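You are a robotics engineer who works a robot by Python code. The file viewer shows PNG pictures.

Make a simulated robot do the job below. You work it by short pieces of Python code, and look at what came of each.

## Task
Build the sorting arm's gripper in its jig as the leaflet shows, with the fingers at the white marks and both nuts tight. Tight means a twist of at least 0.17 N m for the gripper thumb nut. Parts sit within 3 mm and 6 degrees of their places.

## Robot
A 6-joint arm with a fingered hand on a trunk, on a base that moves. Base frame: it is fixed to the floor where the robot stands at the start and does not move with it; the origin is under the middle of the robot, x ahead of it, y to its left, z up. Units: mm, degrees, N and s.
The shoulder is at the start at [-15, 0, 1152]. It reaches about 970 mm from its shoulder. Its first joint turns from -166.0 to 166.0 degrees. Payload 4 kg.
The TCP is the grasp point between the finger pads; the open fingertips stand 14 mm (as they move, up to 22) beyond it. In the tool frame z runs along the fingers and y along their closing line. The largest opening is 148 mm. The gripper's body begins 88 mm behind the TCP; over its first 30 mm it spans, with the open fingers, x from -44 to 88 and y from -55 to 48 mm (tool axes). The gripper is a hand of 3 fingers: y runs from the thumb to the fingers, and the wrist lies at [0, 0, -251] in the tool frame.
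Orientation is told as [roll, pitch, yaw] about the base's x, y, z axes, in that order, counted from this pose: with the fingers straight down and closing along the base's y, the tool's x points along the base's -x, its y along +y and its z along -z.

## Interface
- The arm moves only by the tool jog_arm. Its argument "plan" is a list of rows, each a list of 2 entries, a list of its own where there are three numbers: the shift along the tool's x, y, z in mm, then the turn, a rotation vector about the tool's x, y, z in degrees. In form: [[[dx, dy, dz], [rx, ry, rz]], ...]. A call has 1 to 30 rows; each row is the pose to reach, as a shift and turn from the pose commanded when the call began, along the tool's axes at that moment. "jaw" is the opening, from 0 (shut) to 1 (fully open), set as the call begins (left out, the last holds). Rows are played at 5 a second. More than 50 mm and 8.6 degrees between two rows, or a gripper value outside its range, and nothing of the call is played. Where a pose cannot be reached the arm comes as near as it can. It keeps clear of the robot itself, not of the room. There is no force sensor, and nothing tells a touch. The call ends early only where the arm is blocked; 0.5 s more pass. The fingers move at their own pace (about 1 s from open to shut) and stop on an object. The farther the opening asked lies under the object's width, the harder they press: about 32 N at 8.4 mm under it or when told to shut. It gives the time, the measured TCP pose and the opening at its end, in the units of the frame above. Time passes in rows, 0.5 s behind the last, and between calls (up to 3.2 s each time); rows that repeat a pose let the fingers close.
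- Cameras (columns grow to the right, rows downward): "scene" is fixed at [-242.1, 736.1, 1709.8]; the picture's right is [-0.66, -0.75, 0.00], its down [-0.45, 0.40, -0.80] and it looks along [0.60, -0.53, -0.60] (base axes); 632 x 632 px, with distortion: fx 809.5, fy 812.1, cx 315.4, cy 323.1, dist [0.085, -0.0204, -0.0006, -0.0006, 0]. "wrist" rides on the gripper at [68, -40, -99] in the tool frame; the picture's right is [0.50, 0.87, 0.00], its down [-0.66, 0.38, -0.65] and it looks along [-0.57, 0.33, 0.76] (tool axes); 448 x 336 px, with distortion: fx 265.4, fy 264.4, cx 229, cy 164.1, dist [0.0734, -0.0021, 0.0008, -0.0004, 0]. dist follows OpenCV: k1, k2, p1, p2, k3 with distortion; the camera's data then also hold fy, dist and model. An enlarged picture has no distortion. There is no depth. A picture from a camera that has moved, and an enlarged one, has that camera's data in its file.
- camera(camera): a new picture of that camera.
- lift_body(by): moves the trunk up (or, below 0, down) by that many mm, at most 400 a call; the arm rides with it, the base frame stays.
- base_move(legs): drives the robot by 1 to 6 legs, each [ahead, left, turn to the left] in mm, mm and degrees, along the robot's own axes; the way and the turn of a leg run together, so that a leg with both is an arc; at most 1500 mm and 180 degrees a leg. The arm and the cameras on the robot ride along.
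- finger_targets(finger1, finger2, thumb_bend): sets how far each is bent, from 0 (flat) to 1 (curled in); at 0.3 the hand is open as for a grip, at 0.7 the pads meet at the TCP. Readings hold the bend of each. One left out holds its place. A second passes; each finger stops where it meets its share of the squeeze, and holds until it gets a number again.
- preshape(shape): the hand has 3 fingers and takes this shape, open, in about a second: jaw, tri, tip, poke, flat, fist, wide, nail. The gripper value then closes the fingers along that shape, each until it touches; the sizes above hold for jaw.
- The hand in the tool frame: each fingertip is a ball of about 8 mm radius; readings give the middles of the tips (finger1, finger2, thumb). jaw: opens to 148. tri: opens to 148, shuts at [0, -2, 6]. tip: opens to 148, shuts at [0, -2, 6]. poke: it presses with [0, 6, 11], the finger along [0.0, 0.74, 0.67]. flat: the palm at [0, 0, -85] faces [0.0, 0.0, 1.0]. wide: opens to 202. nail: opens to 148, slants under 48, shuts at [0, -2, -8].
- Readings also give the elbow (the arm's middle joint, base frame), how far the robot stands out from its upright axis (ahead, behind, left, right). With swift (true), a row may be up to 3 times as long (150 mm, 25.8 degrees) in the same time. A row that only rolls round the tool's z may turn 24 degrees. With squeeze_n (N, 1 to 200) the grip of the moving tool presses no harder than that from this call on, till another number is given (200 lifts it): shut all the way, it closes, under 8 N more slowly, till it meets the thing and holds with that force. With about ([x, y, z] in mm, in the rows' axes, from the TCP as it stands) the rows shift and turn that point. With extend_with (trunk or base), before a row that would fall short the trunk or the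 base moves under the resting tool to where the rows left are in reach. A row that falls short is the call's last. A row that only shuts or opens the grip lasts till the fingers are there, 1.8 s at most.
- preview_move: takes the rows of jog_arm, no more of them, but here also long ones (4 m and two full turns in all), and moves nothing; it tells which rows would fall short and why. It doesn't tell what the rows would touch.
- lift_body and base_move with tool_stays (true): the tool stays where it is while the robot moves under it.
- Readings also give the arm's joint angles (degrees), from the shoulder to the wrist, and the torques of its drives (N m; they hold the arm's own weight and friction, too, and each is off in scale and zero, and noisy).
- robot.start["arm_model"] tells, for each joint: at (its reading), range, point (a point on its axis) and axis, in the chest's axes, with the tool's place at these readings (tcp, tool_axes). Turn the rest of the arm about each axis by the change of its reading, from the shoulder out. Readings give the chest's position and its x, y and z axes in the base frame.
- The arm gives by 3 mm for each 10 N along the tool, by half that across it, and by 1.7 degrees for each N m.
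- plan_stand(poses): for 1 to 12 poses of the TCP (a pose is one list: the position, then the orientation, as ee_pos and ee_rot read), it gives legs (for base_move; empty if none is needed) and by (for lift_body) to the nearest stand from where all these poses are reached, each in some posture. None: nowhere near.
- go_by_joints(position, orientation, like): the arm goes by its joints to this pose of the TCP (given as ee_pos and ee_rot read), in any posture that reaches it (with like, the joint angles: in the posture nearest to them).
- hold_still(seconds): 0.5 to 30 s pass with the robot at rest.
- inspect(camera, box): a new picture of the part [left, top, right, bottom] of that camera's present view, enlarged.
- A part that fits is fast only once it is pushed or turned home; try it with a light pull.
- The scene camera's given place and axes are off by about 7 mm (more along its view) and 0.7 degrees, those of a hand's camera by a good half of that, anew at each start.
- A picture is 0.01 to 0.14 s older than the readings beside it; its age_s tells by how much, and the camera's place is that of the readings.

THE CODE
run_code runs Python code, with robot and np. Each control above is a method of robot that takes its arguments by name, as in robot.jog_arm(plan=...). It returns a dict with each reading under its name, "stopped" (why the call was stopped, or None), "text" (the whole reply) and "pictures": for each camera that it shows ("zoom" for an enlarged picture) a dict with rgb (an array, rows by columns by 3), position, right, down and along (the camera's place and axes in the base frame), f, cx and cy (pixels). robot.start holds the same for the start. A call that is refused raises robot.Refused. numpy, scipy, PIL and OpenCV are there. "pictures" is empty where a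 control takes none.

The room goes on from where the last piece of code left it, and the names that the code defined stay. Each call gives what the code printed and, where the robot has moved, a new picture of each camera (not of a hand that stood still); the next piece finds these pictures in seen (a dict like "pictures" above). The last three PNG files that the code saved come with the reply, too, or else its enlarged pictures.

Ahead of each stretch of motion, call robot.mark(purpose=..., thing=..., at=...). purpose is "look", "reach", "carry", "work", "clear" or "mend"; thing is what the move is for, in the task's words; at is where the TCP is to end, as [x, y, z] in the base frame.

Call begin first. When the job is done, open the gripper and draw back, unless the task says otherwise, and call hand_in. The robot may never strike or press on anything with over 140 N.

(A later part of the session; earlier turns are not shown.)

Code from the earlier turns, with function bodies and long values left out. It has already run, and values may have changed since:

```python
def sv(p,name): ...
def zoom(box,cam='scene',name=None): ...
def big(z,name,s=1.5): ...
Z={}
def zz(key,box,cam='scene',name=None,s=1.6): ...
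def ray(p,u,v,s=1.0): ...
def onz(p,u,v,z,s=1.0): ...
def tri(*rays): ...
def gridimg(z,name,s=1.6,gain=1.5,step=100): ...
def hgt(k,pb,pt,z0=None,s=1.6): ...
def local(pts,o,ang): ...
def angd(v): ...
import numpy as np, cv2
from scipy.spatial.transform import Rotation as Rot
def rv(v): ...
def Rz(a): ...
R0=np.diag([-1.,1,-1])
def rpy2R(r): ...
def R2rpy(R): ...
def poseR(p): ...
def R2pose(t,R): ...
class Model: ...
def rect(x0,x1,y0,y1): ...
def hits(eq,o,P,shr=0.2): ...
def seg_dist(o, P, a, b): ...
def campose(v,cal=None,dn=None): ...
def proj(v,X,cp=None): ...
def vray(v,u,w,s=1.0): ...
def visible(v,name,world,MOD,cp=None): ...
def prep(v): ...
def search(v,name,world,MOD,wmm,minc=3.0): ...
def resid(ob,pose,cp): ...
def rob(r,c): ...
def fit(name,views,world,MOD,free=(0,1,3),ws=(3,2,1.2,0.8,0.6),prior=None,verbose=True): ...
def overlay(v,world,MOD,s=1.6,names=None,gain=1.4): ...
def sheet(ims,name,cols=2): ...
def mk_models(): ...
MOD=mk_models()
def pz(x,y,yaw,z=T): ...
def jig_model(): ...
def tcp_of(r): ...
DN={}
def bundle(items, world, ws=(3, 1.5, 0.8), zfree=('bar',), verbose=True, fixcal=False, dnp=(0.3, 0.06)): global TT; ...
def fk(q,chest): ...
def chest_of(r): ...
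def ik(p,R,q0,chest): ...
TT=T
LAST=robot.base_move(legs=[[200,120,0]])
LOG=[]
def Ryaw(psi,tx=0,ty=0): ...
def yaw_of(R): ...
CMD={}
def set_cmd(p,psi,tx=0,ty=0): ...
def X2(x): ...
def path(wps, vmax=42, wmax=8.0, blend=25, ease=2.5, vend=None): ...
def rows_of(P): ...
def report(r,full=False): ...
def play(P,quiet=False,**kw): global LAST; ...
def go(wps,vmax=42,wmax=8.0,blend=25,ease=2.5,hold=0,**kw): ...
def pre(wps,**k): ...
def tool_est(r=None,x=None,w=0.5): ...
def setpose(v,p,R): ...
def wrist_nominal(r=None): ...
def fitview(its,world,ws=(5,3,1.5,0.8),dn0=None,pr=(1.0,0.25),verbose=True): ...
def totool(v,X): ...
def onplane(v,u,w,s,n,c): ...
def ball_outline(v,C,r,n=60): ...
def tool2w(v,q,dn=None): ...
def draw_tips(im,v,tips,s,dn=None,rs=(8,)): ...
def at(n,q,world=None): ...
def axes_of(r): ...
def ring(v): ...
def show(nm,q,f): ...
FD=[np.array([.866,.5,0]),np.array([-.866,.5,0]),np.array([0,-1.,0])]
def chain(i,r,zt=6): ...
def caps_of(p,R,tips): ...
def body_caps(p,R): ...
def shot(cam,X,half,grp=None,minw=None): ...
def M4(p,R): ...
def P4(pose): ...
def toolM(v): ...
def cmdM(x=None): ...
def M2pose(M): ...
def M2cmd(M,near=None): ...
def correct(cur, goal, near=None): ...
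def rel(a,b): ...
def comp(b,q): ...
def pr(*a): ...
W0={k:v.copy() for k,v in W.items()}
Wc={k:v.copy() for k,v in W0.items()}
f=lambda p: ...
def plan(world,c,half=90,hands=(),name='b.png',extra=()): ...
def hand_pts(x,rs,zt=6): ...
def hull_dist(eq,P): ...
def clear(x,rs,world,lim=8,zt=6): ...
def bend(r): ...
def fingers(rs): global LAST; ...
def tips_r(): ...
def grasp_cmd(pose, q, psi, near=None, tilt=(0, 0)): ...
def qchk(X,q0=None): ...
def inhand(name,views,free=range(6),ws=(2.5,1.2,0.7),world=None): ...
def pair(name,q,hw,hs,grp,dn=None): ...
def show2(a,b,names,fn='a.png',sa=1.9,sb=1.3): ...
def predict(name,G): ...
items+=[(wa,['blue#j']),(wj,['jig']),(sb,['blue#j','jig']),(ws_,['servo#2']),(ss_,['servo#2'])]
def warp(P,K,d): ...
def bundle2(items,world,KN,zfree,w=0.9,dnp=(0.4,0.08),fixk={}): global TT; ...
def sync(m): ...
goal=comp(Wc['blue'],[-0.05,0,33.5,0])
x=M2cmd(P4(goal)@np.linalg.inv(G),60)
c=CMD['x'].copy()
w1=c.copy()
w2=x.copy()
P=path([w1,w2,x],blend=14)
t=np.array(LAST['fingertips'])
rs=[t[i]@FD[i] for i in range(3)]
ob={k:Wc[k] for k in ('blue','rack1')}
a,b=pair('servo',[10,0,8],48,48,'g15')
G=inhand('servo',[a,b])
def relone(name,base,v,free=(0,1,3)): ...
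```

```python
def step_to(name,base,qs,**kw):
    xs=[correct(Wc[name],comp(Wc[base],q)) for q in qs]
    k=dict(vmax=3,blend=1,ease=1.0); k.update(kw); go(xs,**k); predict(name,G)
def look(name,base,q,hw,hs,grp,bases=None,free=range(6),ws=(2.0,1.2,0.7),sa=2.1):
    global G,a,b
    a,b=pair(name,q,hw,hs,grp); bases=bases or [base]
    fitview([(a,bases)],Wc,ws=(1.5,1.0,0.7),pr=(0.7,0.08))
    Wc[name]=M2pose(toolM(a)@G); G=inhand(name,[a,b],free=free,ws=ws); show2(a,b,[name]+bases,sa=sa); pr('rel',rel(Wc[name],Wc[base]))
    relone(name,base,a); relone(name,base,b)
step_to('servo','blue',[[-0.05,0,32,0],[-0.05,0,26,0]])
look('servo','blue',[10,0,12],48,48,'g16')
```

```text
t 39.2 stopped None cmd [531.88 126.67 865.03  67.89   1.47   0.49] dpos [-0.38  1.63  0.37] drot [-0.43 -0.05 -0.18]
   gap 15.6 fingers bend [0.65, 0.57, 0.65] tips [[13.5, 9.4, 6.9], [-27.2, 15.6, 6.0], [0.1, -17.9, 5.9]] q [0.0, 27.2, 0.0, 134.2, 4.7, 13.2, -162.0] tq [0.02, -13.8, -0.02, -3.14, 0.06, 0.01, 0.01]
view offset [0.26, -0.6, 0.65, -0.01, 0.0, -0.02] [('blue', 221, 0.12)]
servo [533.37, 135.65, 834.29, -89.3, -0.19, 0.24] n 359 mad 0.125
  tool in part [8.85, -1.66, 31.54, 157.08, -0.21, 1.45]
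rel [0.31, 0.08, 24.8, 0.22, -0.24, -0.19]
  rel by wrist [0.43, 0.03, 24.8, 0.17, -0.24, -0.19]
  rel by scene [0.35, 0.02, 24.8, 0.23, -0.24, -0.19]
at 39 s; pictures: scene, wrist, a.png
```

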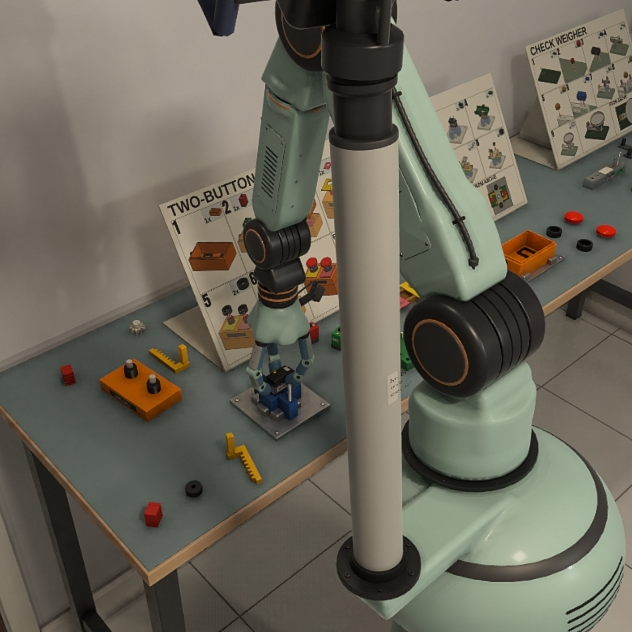

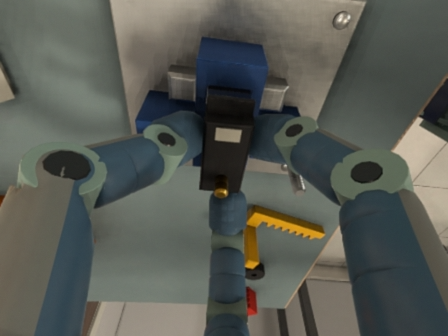

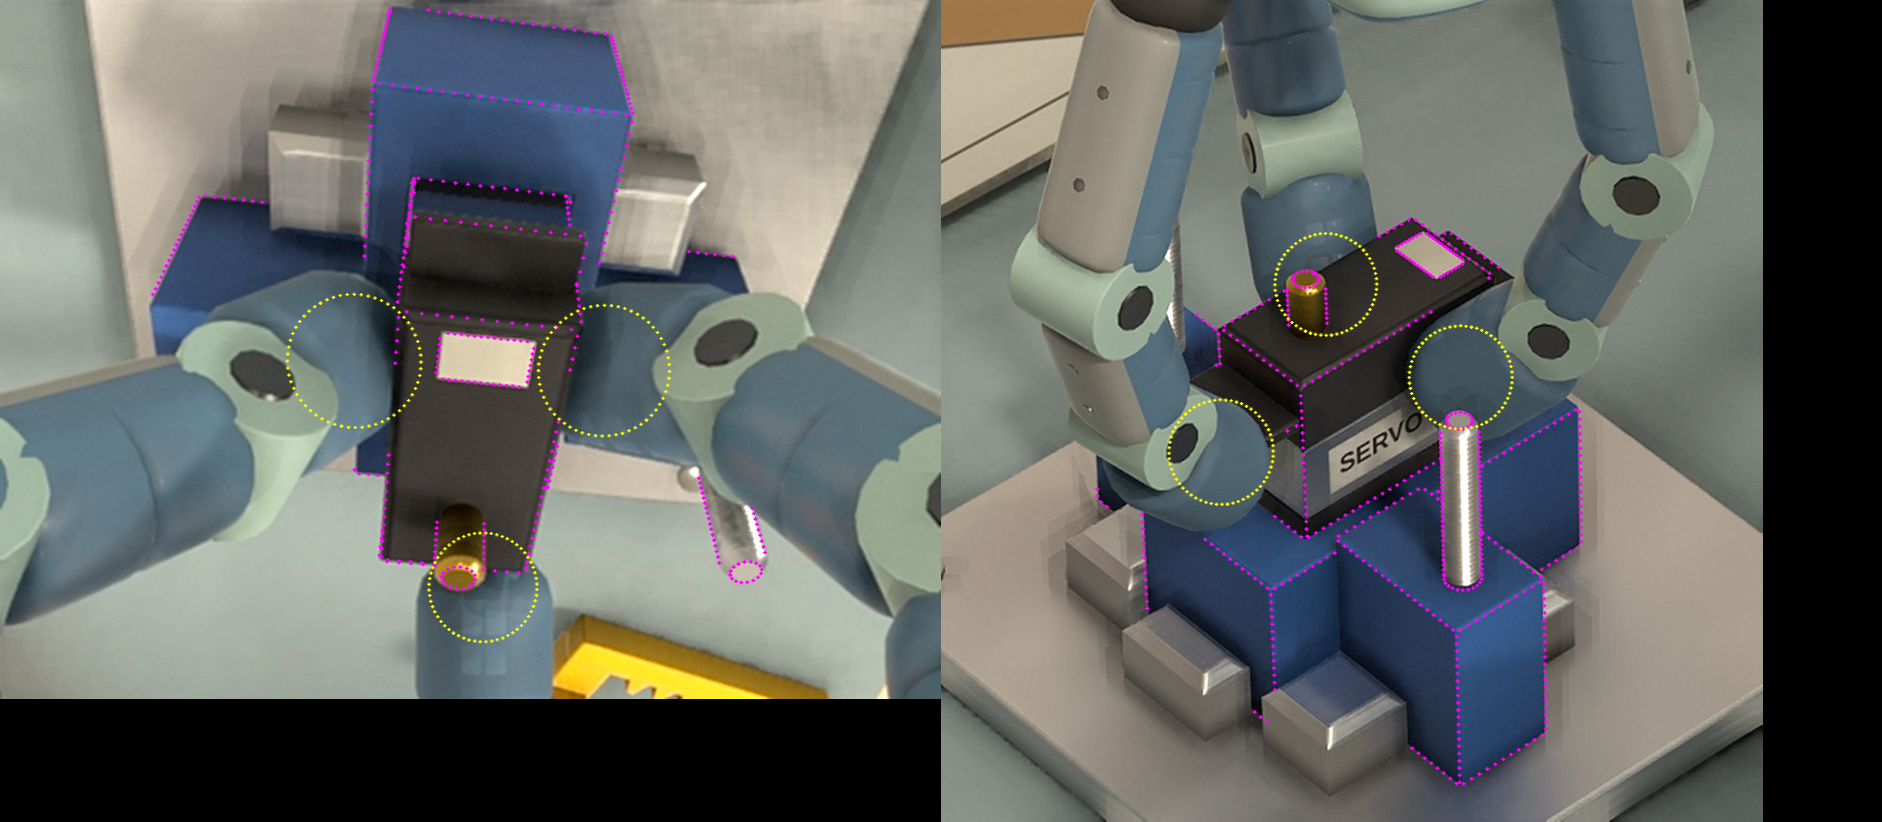

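```python
step_to('servo','blue',[[0.0,0,14.3,0]],vmax=5)
c=CMD['x'].copy(); print(clear(c,[37,37,37],ob,lim=10))
robot.mark(purpose='clear',thing='servo',at=[c[0],c[1],900])
r=play([c],jaw=(2*37-16)/148); tips_r()
Wc['servo']=comp(Wc['blue'],[0,0,4,0])
a,b=pair('servo',[10,0,30],48,48,'g17')
fitview([(a,['blue'])],Wc,ws=(1.5,1.0,0.7),pr=(0.7,0.08))
fit('servo',[a,b],Wc,MOD,free=range(6),ws=(2,1,0.7)); pr('rel',rel(Wc['servo'],Wc['blue'])); show2(a,b,['servo','blue'],sa=2.1)
```

```text
t 40.1 stopped None cmd [531.63 126.88 854.5   67.67   1.67   0.25] dpos [-0.03 -0.88  1.2 ] drot [0.14 0.2  0.04]
   gap 15.6 fingers bend [0.65, 0.57, 0.65] tips [[13.5, 9.4, 6.9], [-27.2, 15.6, 6.0], [0.1, -17.9, 5.9]] q [0.4, 29.1, 0.0, 133.9, 8.9, 11.9, -166.7] tq [-0.18, -14.57, -0.09, -2.69, 0.11, -0.18, -0.07]
[('f1', {'blue': 9.9}), ('f2', {'blue': 4.3}), ('th', {'blue': 7.6})]
t 41.4 stopped None cmd [531.63 126.88 854.5   67.67   1.67   0.25] dpos [-0.03 -0.78  1.5 ] drot [0.14 0.2  0.04]
   gap 58.1 jaw bend [0.54, 0.54, 0.54] tips [[32.5, 19.2, 5.3], [-33.6, 18.9, 6.0], [0.0, -36.6, 6.1]] q [0.4, 29.0, 0.0, 133.9, 8.9, 11.8, -166.6] tq [0.07, -13.9, 0.07, -2.64, 0.04, 0.09, 0.01]
   r [37.74, 38.55, 36.6] z [5.3, 6.0, 6.1]
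view offset [0.57, 0.74, 0.14, 0.01, 0.0, -0.0] [('blue', 454, 0.13)]
servo [533.69, 136.22, 813.6, -89.48, -0.09, -0.23] n 380 mad 0.098
rel [-0.25, 0.4, 4.11, 0.03, 0.22, -0.09]
at 41 s; pictures: scene, wrist, a.png
```

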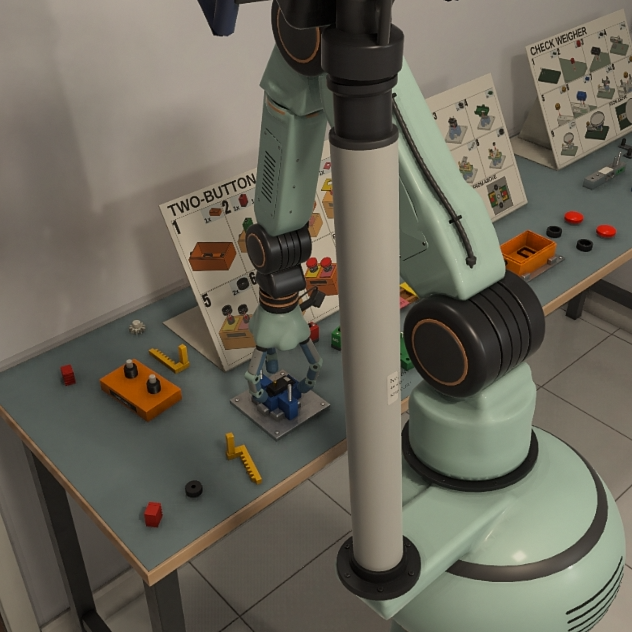

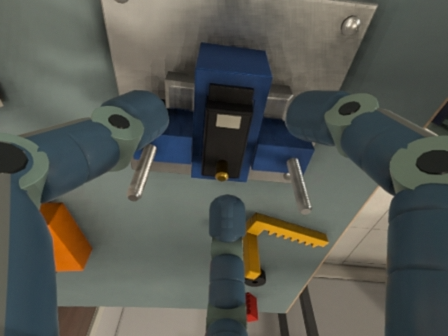

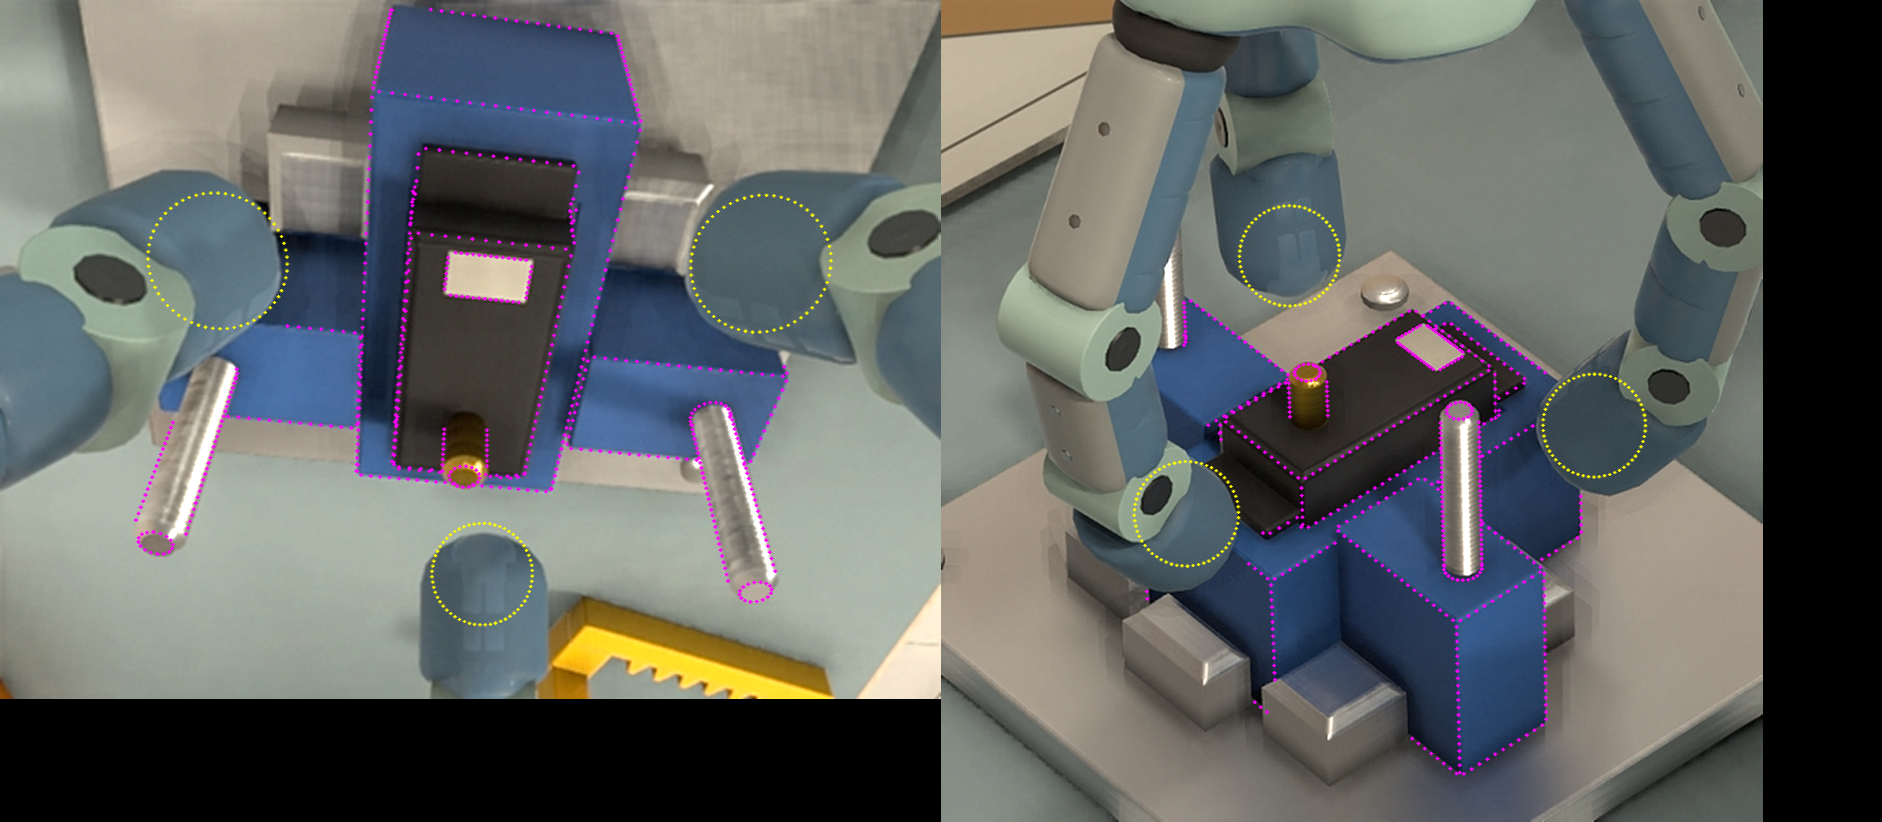

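```python
W0['servo#j']=Wc['servo'].copy(); MOD['servo#j']=MOD['servo']
for v in (a,b): v['present']=['jig','blue#j','servo#j']
items+=[(a,['blue#j','servo#j']),(b,['blue#j','servo#j'])]
# rough boxes for the other kit's parts near the guide
print([np.round(P_,1) for P_ in [ (lambda o,d:o+d*(TT-o[2])/d[2])(*vray(Z['s_green'],*p,1.6)) for p in [(0,410),(63,355),(223,120),(316,178)]]])
gx=grasp_cmd(Wc['green'],[0,-35.9+23.1,10.7+6],-60,near=25); pr(gx)
print(clear(gx,[73,73,73],Wc,lim=12)); print(clear(gx,[65.5,46.2,46.2],Wc,lim=12))
for Pp,_ in hand_pts(gx,[73,73,73]): pr(Pp[0],Pp[12])
c=CMD['x'].copy(); w1=c.copy(); w1[2]=902; w1[4:]=0; w1[3]-=4
up=gx.copy(); up[2]=880
P=path([w1,up,gx],blend=14); print(qchk(P[::2]+[P[-1]]))
```

```text
[array([571.1, -43.6, 801.3]), array([577. , -72.2, 801.3]), array([ 624.3, -180.1,  801.3]), array([ 587.6, -179.9,  801.3])]
[510.02, -104.85, 817.96, 25.11, 0.0, 0.0]
[('f1', {'table': 2.7, 'green': 6.6}), ('f2', {'table': 2.7}), ('th', {'table': 2.7})]
[('f1', {'table': 2.7, 'green': -0.0}), ('f2', {'table': 2.7, 'green': -0.0}), ('th', {'table': 2.7, 'green': -0.1})]
[437.29, -98.63, 811.96] [436.65, -98.57, 834.91]
[551.77, -44.97, 811.96] [552.14, -44.44, 834.91]
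[541.0, -170.94, 811.96] [539.75, -168.28, 836.0]
[[   0.2   27.2  134.5    5.8   12.7 -162.3    0. ]
 [   5.    21.6  135.4    1.7   17.3 -154.4    0. ]
 [  17.2   23.5  134.     5.8   17.  -158.2    0. ]
 [  28.4   26.7  129.9    8.6   18.5 -159.6    0. ]
 [  34.8   33.7  125.2   11.6   16.6 -160.6    0. ]
 [  34.5   38.8  124.2   15.    12.7 -163.9    0. ]
 [  34.5   38.8  124.2   15.    12.7 -163.9    0. ]]
at 41 s; pictures: none, as the robot has not moved
```

```python
v=Z['w0_green']; setpose(v,np.array([253.8,-151.1,1138.0]),Ryaw(0)); v['dn']=DN['g0']
def onz2(v,px,s,z): o,d=vray(v,*px,s); return o+d*(z-o[2])/d[2]
sw=[onz2(v,p,2.2,TT) for p in [(381,597),(489,617)]]; pr(*sw)
assert min(sw[0][0],sw[1][0])>566
robot.mark(purpose='clear',thing='servo',at=w1[:3].tolist())
go([w1],vmax=30,ease=1.3)
robot.mark(purpose='reach',thing='green guide',at=gx[:3].tolist())
hv=gx.copy(); hv[2]=845
go([up,hv],blend=16,jaw=(2*73-16)/148)
a,b=pair('green',[0,0,8],70,70,'g18')
fitview([(a,['green'])],Wc,ws=(2,1.2,0.7),pr=(0.7,0.1)); show2(a,b,['green'],sa=2.2,sb=1)
pr('tool in part',M2pose(np.linalg.inv(P4(Wc['green']))@toolM(a)@M4([0,0,0],R0)))
```

```text
[577.91, -70.58, 801.26] [569.93, -42.13, 801.26]
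t 42.5 stopped None cmd [531.63 126.88 902.    63.67   0.     0.  ] dpos [0.27 0.42 2.2 ] drot [-0.13 -0.05  0.03]
   gap 57.2 jaw bend [0.54, 0.54, 0.54] tips [[32.5, 19.2, 5.3], [-31.9, 19.1, 6.4], [0.0, -36.6, 6.1]] q [-0.9, 20.8, 0.0, 134.8, -0.5, 18.7, -152.1] tq [0.31, -12.54, -0.22, -3.21, 0.05, 0.04, -0.02]
t 44.8 stopped None cmd [ 510.02 -104.85  845.     25.11    0.      0.  ] dpos [0.08 0.35 1.2 ] drot [-0.14 -0.18 -0.01]
   gap 129.8 jaw bend [0.35, 0.35, 0.35] tips [[62.9, 36.0, 6.1], [-63.1, 36.7, 5.1], [-0.4, -73.5, 7.0]] q [34.5, 34.2, 0.0, 125.2, 11.9, 16.0, -160.7] tq [0.84, -14.65, -0.19, -3.46, 0.07, -0.06, -0.02]
view offset [0.31, 0.67, 0.72, 0.02, 0.0, -0.0] [('green', 736, 0.19)]
tool in part [0.87, -13.07, 45.06, -60.01, -0.09, 0.04]
at 45 s; pictures: scene, wrist, a.png
```

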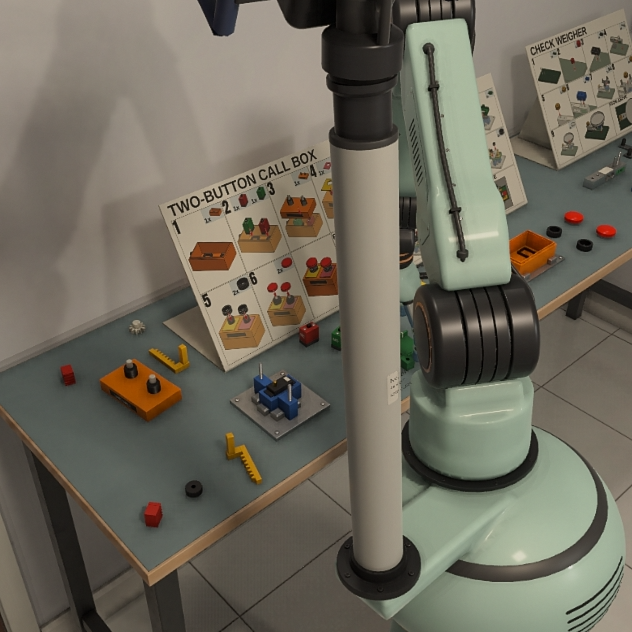

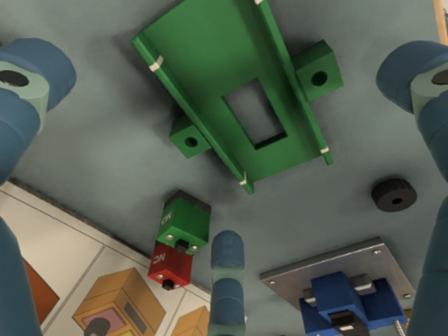

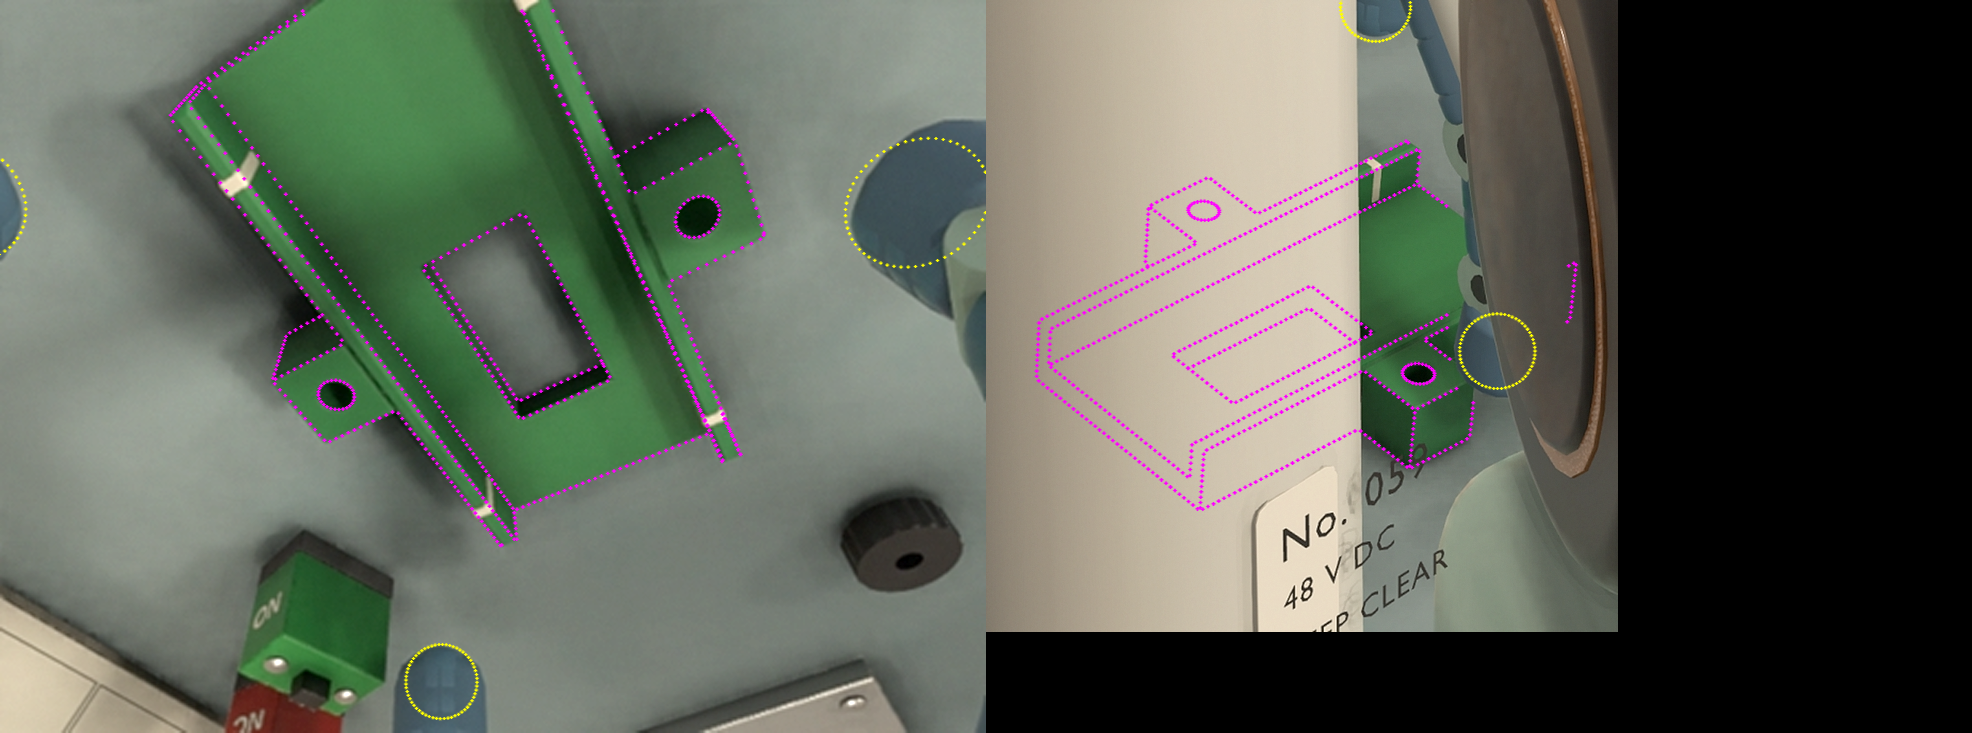

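```python
a['present']=['green']; items.append((a,['green']))
D=np.array([np.array(r['ee_pos'])-x[:3] for x,r,_ in LOG]); pr('bias',D.mean(0),D.std(0))
E=np.array([np.degrees(Rot.from_matrix(tcp_of(r)[1]@X2(x)[1].T).as_rotvec()) for x,r,_ in LOG]); pr('rot bias',E.mean(0),E.std(0))
def aim(v,gx,k=1.0):
    # command for the true tool pose gx, given the tool pose measured in view v
    x=np.array(gx,float).copy(); x[:3]-=k*(toolM(v)[:3,3]-CMD['x'][:3]); return x
x=aim(a,gx,0.7); pr(x)
go([x],vmax=14)
fingers([58,42.5,43.2])
a,b=pair('green',[0,0,8],70,70,'g19',DN['g18'])
fit('green',[a],Wc,MOD,free=(0,1,3),ws=(3,2,1.2)); G=inhand('green',[a]); show2(a,b,['green'],sa=2.2,sb=1)
```

```text
bias [-0.18, 0.45, 0.61] [0.56, 0.89, 0.69]
rot bias [-0.1, 0.03, 0.03] [0.13, 0.12, 0.12]
[509.78, -105.44, 817.03, 25.11, 0.0, 0.0]
t 46.1 stopped None cmd [ 509.78 -105.44  817.03   25.11    0.      0.  ] dpos [1.12 0.94 0.87] drot [-0.14 -0.18 -0.01]
   gap 129.8 jaw bend [0.35, 0.35, 0.35] tips [[62.9, 36.0, 6.1], [-63.1, 36.7, 5.1], [-0.4, -73.5, 7.0]] q [34.3, 38.6, 0.0, 124.2, 14.9, 12.7, -163.6] tq [0.81, -16.09, -0.02, -2.78, 0.14, -0.05, -0.05]
t 47.4 stopped None cmd [ 509.78 -105.44  817.03   25.11    0.      0.  ] dpos [1.02 0.94 0.77] drot [-0.14 -0.18 -0.01]
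   gap 76.0 fingers bend [0.41, 0.52, 0.5] tips [[53.6, 30.6, 4.8], [-36.4, 19.2, 4.6], [0.1, -42.5, 5.3]] q [34.3, 38.6, 0.0, 124.3, 14.9, 12.6, -163.6] tq [1.0, -16.05, -0.07, -2.95, 0.05, 0.02, -0.04]
   r [61.72, 41.12, 42.5] z [4.8, 4.6, 5.3]
green [500.09, -103.54, 801.26, 84.34, 0.0, 0.0] n 655 mad 0.272
green [499.7, -104.27, 802.39, 84.23, -0.37, 0.12] n 660 mad 0.133
  tool in part [0.97, -10.82, 15.77, -59.13, -0.17, -0.35]
at 47 s; pictures: scene, wrist, a.png
```

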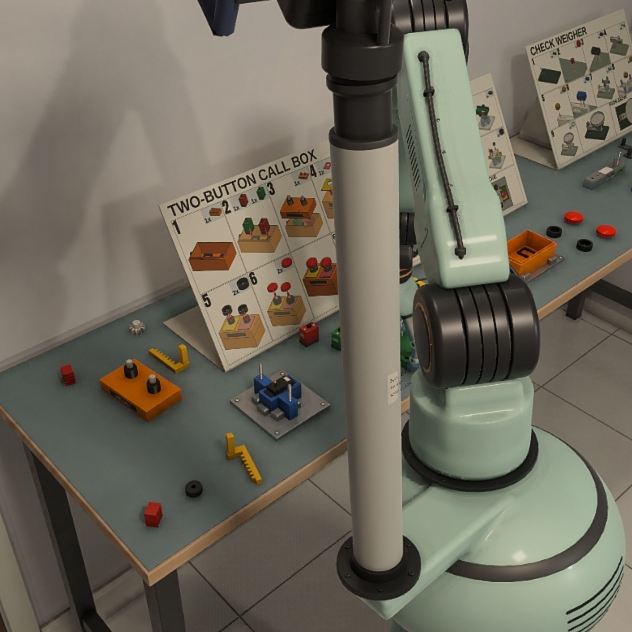

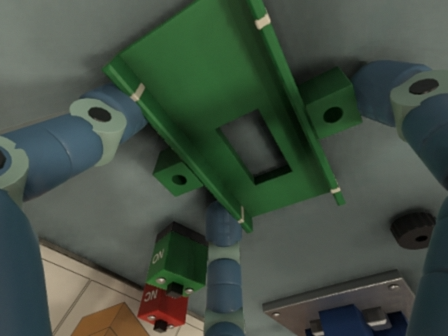

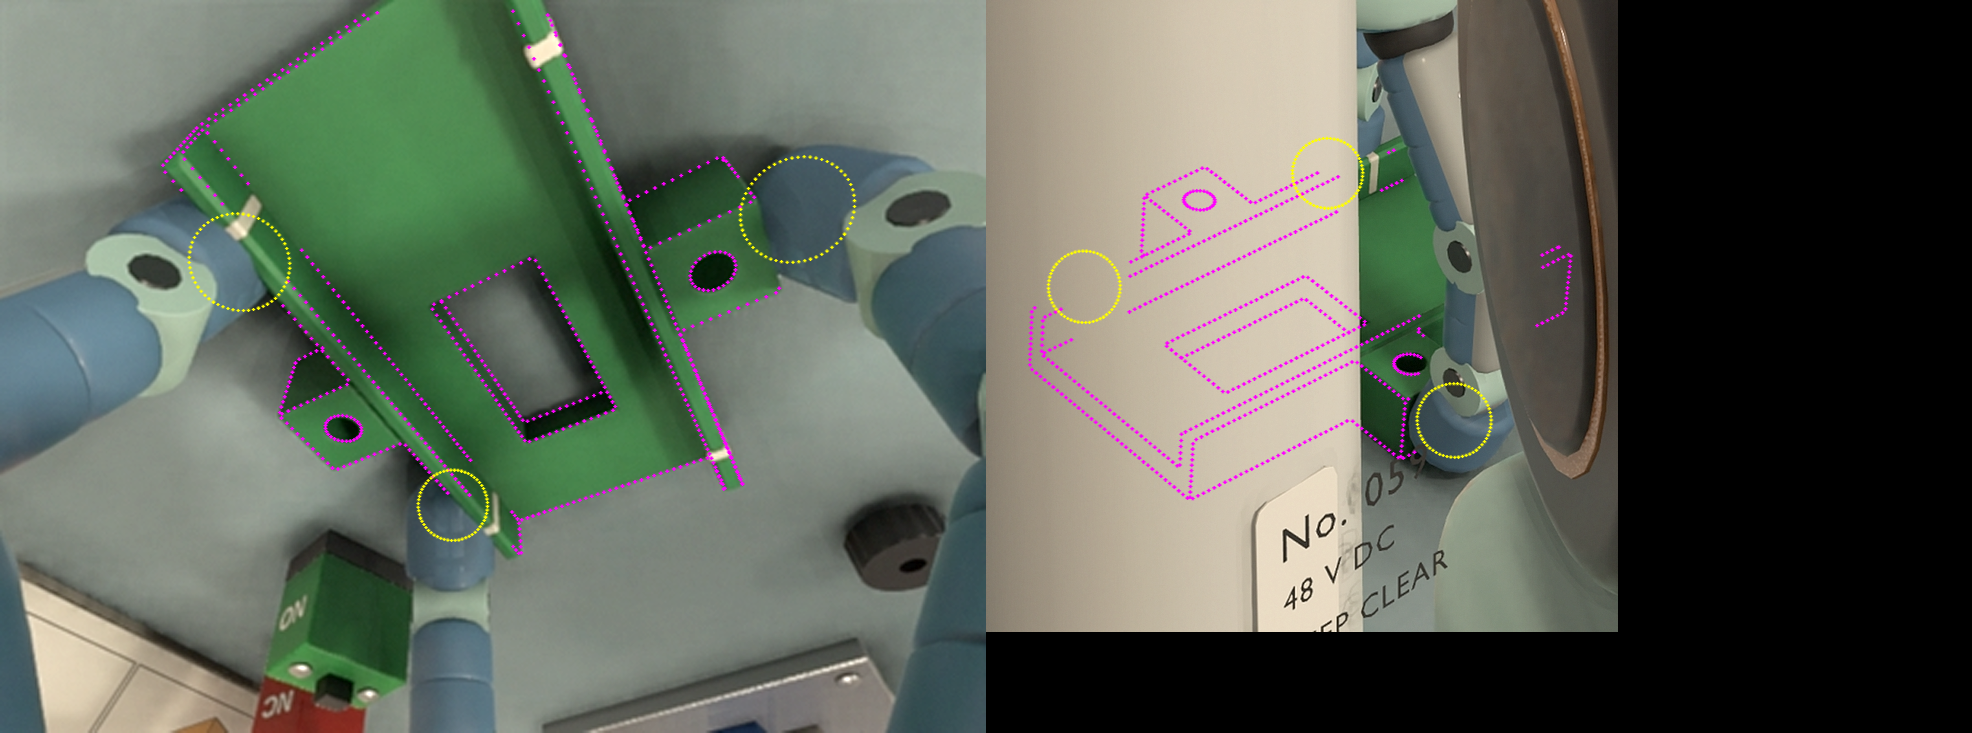

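```python
robot.mark(purpose='carry',thing='green guide',at=[522,135,858])
x=CMD['x'].copy(); x[2]+=22
go([x],vmax=14); tips_r(); predict('green',G)
a,b=pair('green',[0,0,8],70,70,'g20',DN['g18'])
G=inhand('green',[a]); show2(a,b,['green'],sa=2.2,sb=1)
cs=[shot('wrist',tool2w(a,np.array(q)),22,'g20') for q in LAST['fingertips']]
for v in cs: v['dn']=a['dn']
sheet([draw_tips(overlay(v,Wc,MOD,1.3,['green']),v,v['tips'],1.3) for v in cs],'b.png',3)
```

```text
t 48.5 stopped None cmd [ 509.78 -105.44  839.03   25.11    0.      0.  ] dpos [-0.28  0.94  0.77] drot [-0.14 -0.18 -0.01]
   gap 74.1 fingers bend [0.39, 0.53, 0.52] tips [[55.7, 32.7, 4.5], [-34.6, 20.3, 5.1], [-0.7, -36.9, 3.4]] q [34.5, 35.1, 0.0, 125.1, 12.5, 15.2, -161.4] tq [0.99, -14.97, -0.16, -3.52, 0.02, 0.08, 0.03]
   r [64.59, 40.11, 36.9] z [4.5, 5.1, 3.4]
green [498.78, -104.71, 824.87, 84.03, -1.08, -1.28] n 484 mad 0.191
  tool in part [1.33, -11.43, 15.02, -58.92, 1.29, -0.9]
at 49 s; pictures: scene, wrist, a.png, b.png
```

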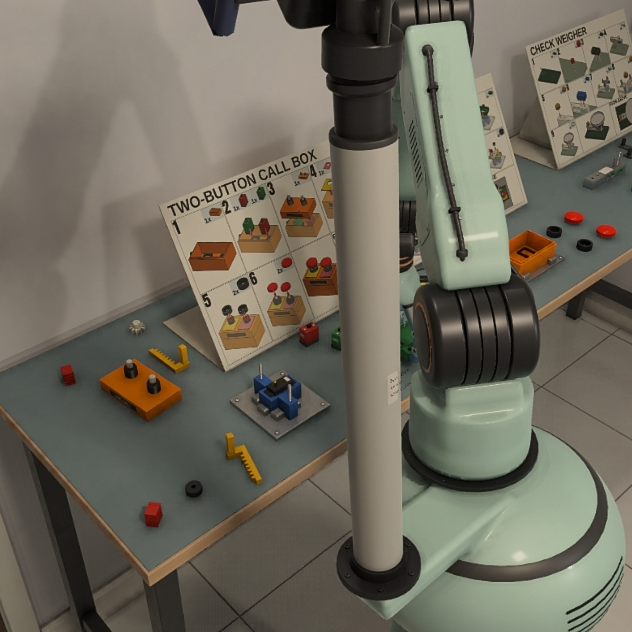

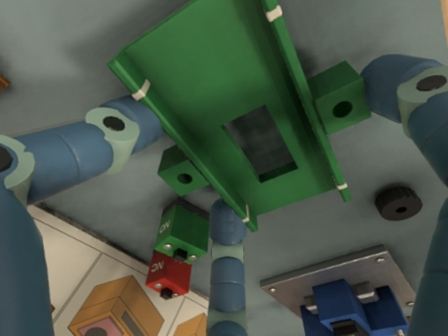

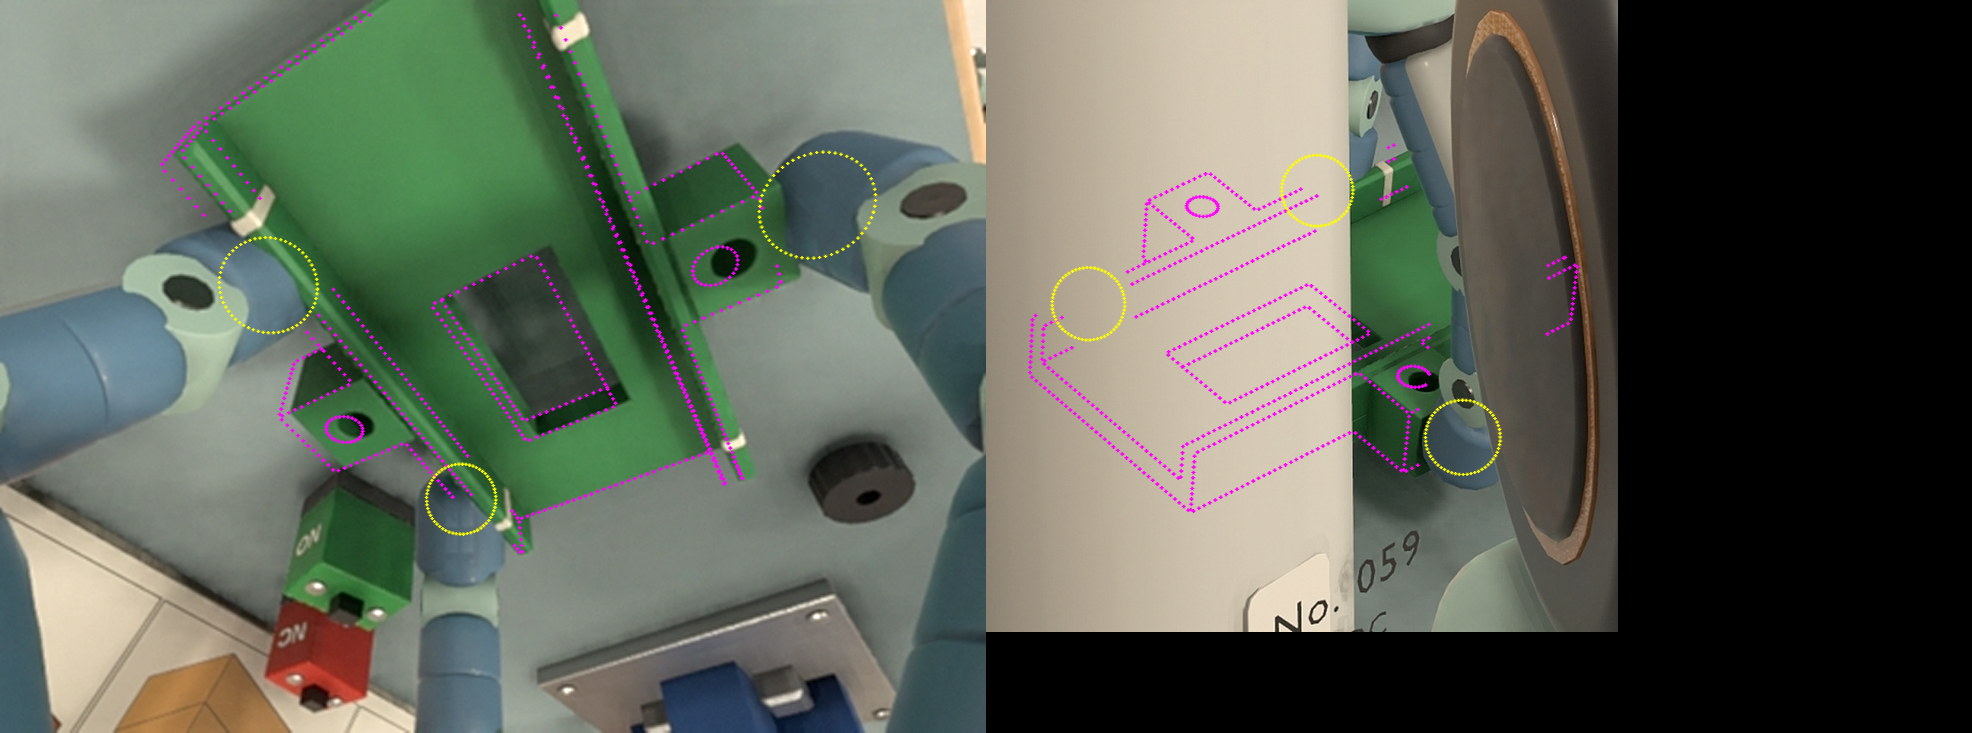

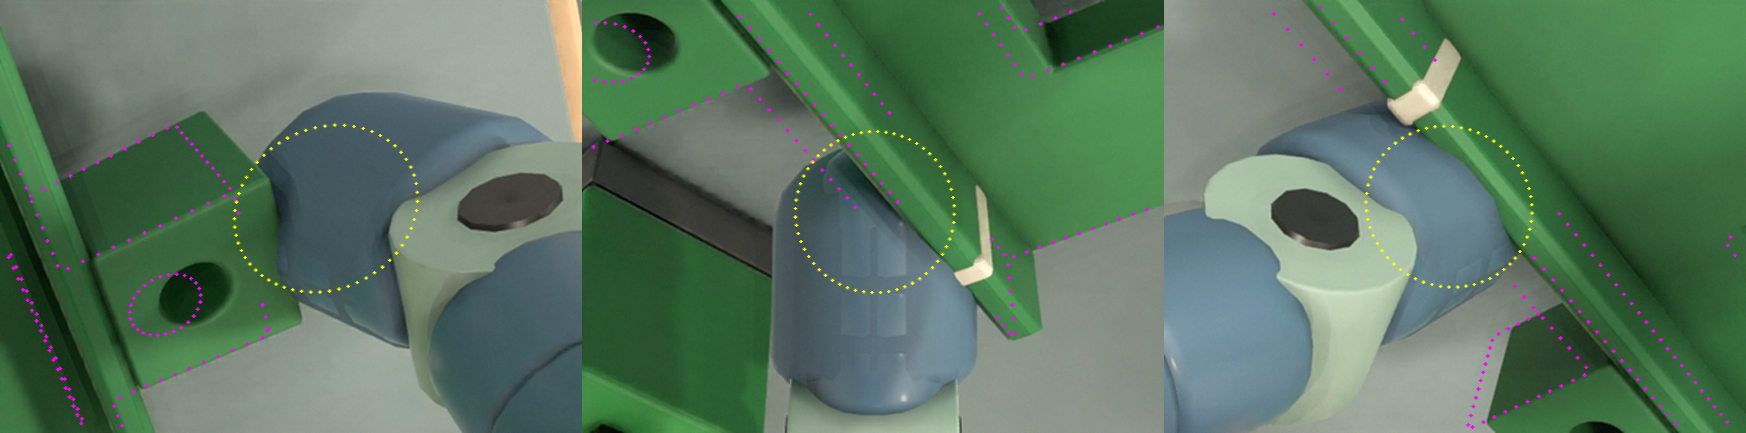

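```python
Wc['green']=comp(M2pose(toolM(a)@np.linalg.inv(M4([1,-10.8,15.3],Ryaw(-59.1)))),[0,3,0,0])
G=inhand('green',[a]+cs,ws=(3,2,1.2,0.7)); show2(a,b,['green'],sa=2.2,sb=1)
def tips_in(G): pr('tips in part',*[(np.linalg.inv(G)@np.r_[t,1])[:3] for t in LAST['fingertips']])
tips_in(G)
```

```text
green [495.87, -104.4, 824.85, 84.09, -1.15, -1.27] n 1028 mad 0.109
  tool in part [1.29, -14.35, 14.97, -58.98, 1.29, -0.98]
tips in part [0.67, 50.32, 11.92] [36.6, -33.43, 10.05] [-29.91, -33.88, 10.6]
at 49 s; pictures: a.png
```

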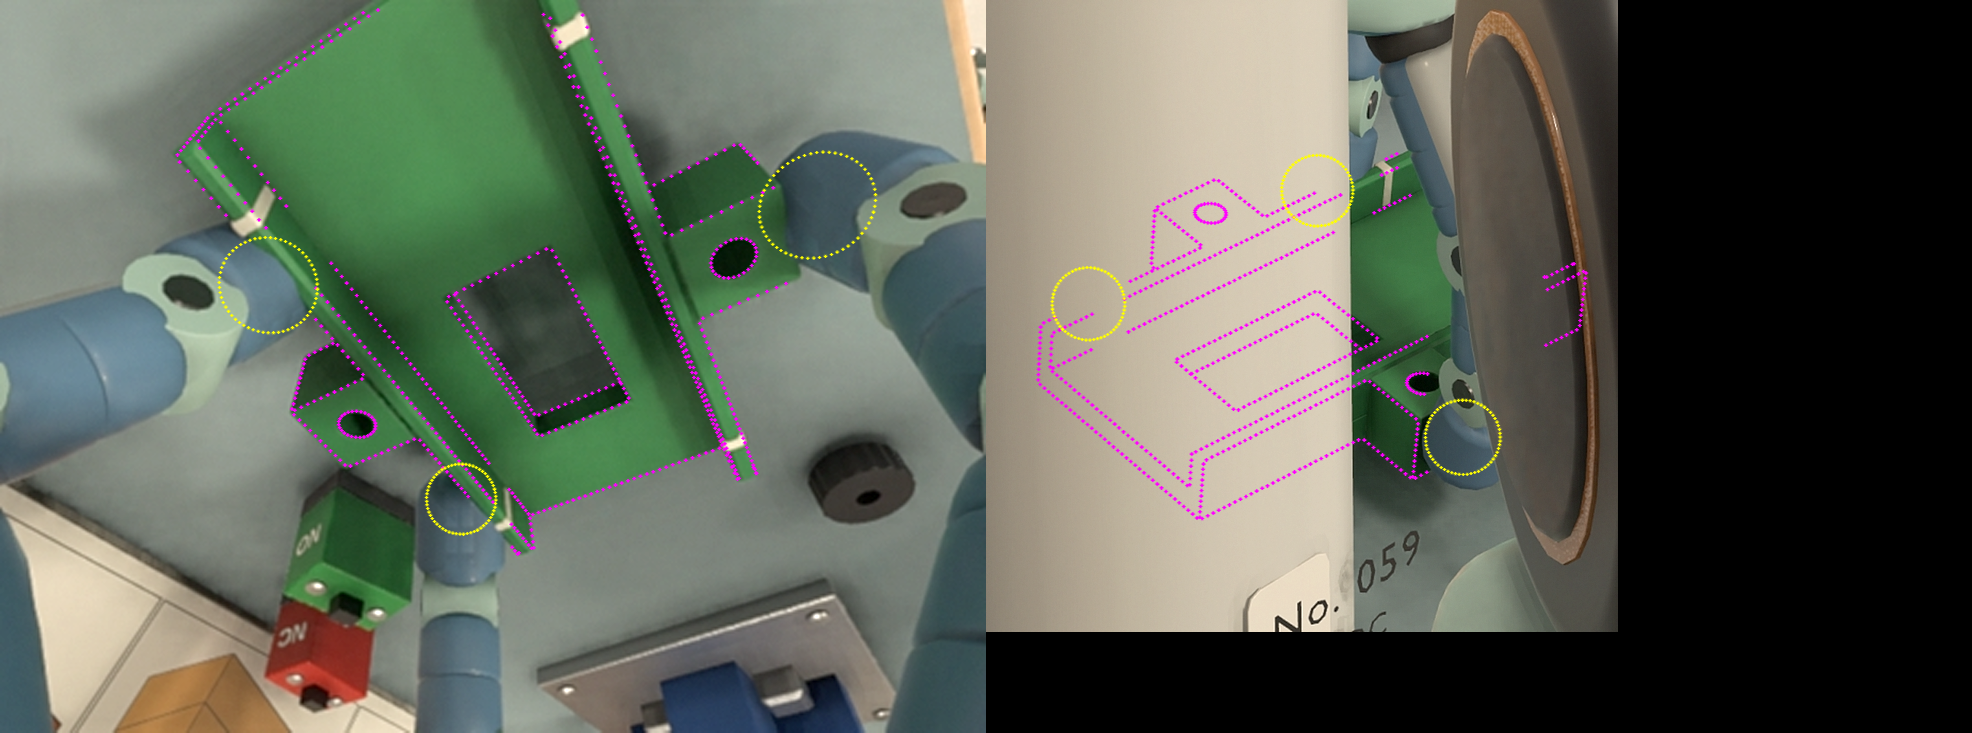

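```python
LAST=robot.hold_still(seconds=0.6); report(LAST); tips_r()
a,b=pair('green',[0,0,8],70,70,'g21',DN['g18'])
G=inhand('green',[a],ws=(3,2,1.2,0.7)); tips_in(G); show2(a,b,['green'],sa=2.2,sb=1)
```

```text
t 49.1 stopped None cmd [ 509.78 -105.44  839.03   25.11    0.      0.  ] dpos [-0.18  0.84  0.57] drot [-0.14 -0.18 -0.01]
   gap 74.1 fingers bend [0.39, 0.53, 0.52] tips [[55.7, 32.7, 4.5], [-34.6, 20.3, 5.1], [-0.7, -36.9, 3.4]] q [34.5, 35.2, 0.0, 125.1, 12.5, 15.2, -161.4] tq [1.17, -15.44, -0.17, -3.39, 0.04, 0.03, -0.01]
   r [64.59, 40.11, 36.9] z [4.5, 5.1, 3.4]
green [495.94, -104.48, 824.65, 84.07, -1.13, -1.31] n 663 mad 0.134
  tool in part [1.32, -14.34, 15.06, -58.97, 1.32, -0.95]
tips in part [0.69, 50.34, 12.04] [36.64, -33.4, 10.1] [-29.87, -33.87, 10.69]
at 49 s; pictures: scene, wrist, a.png
```

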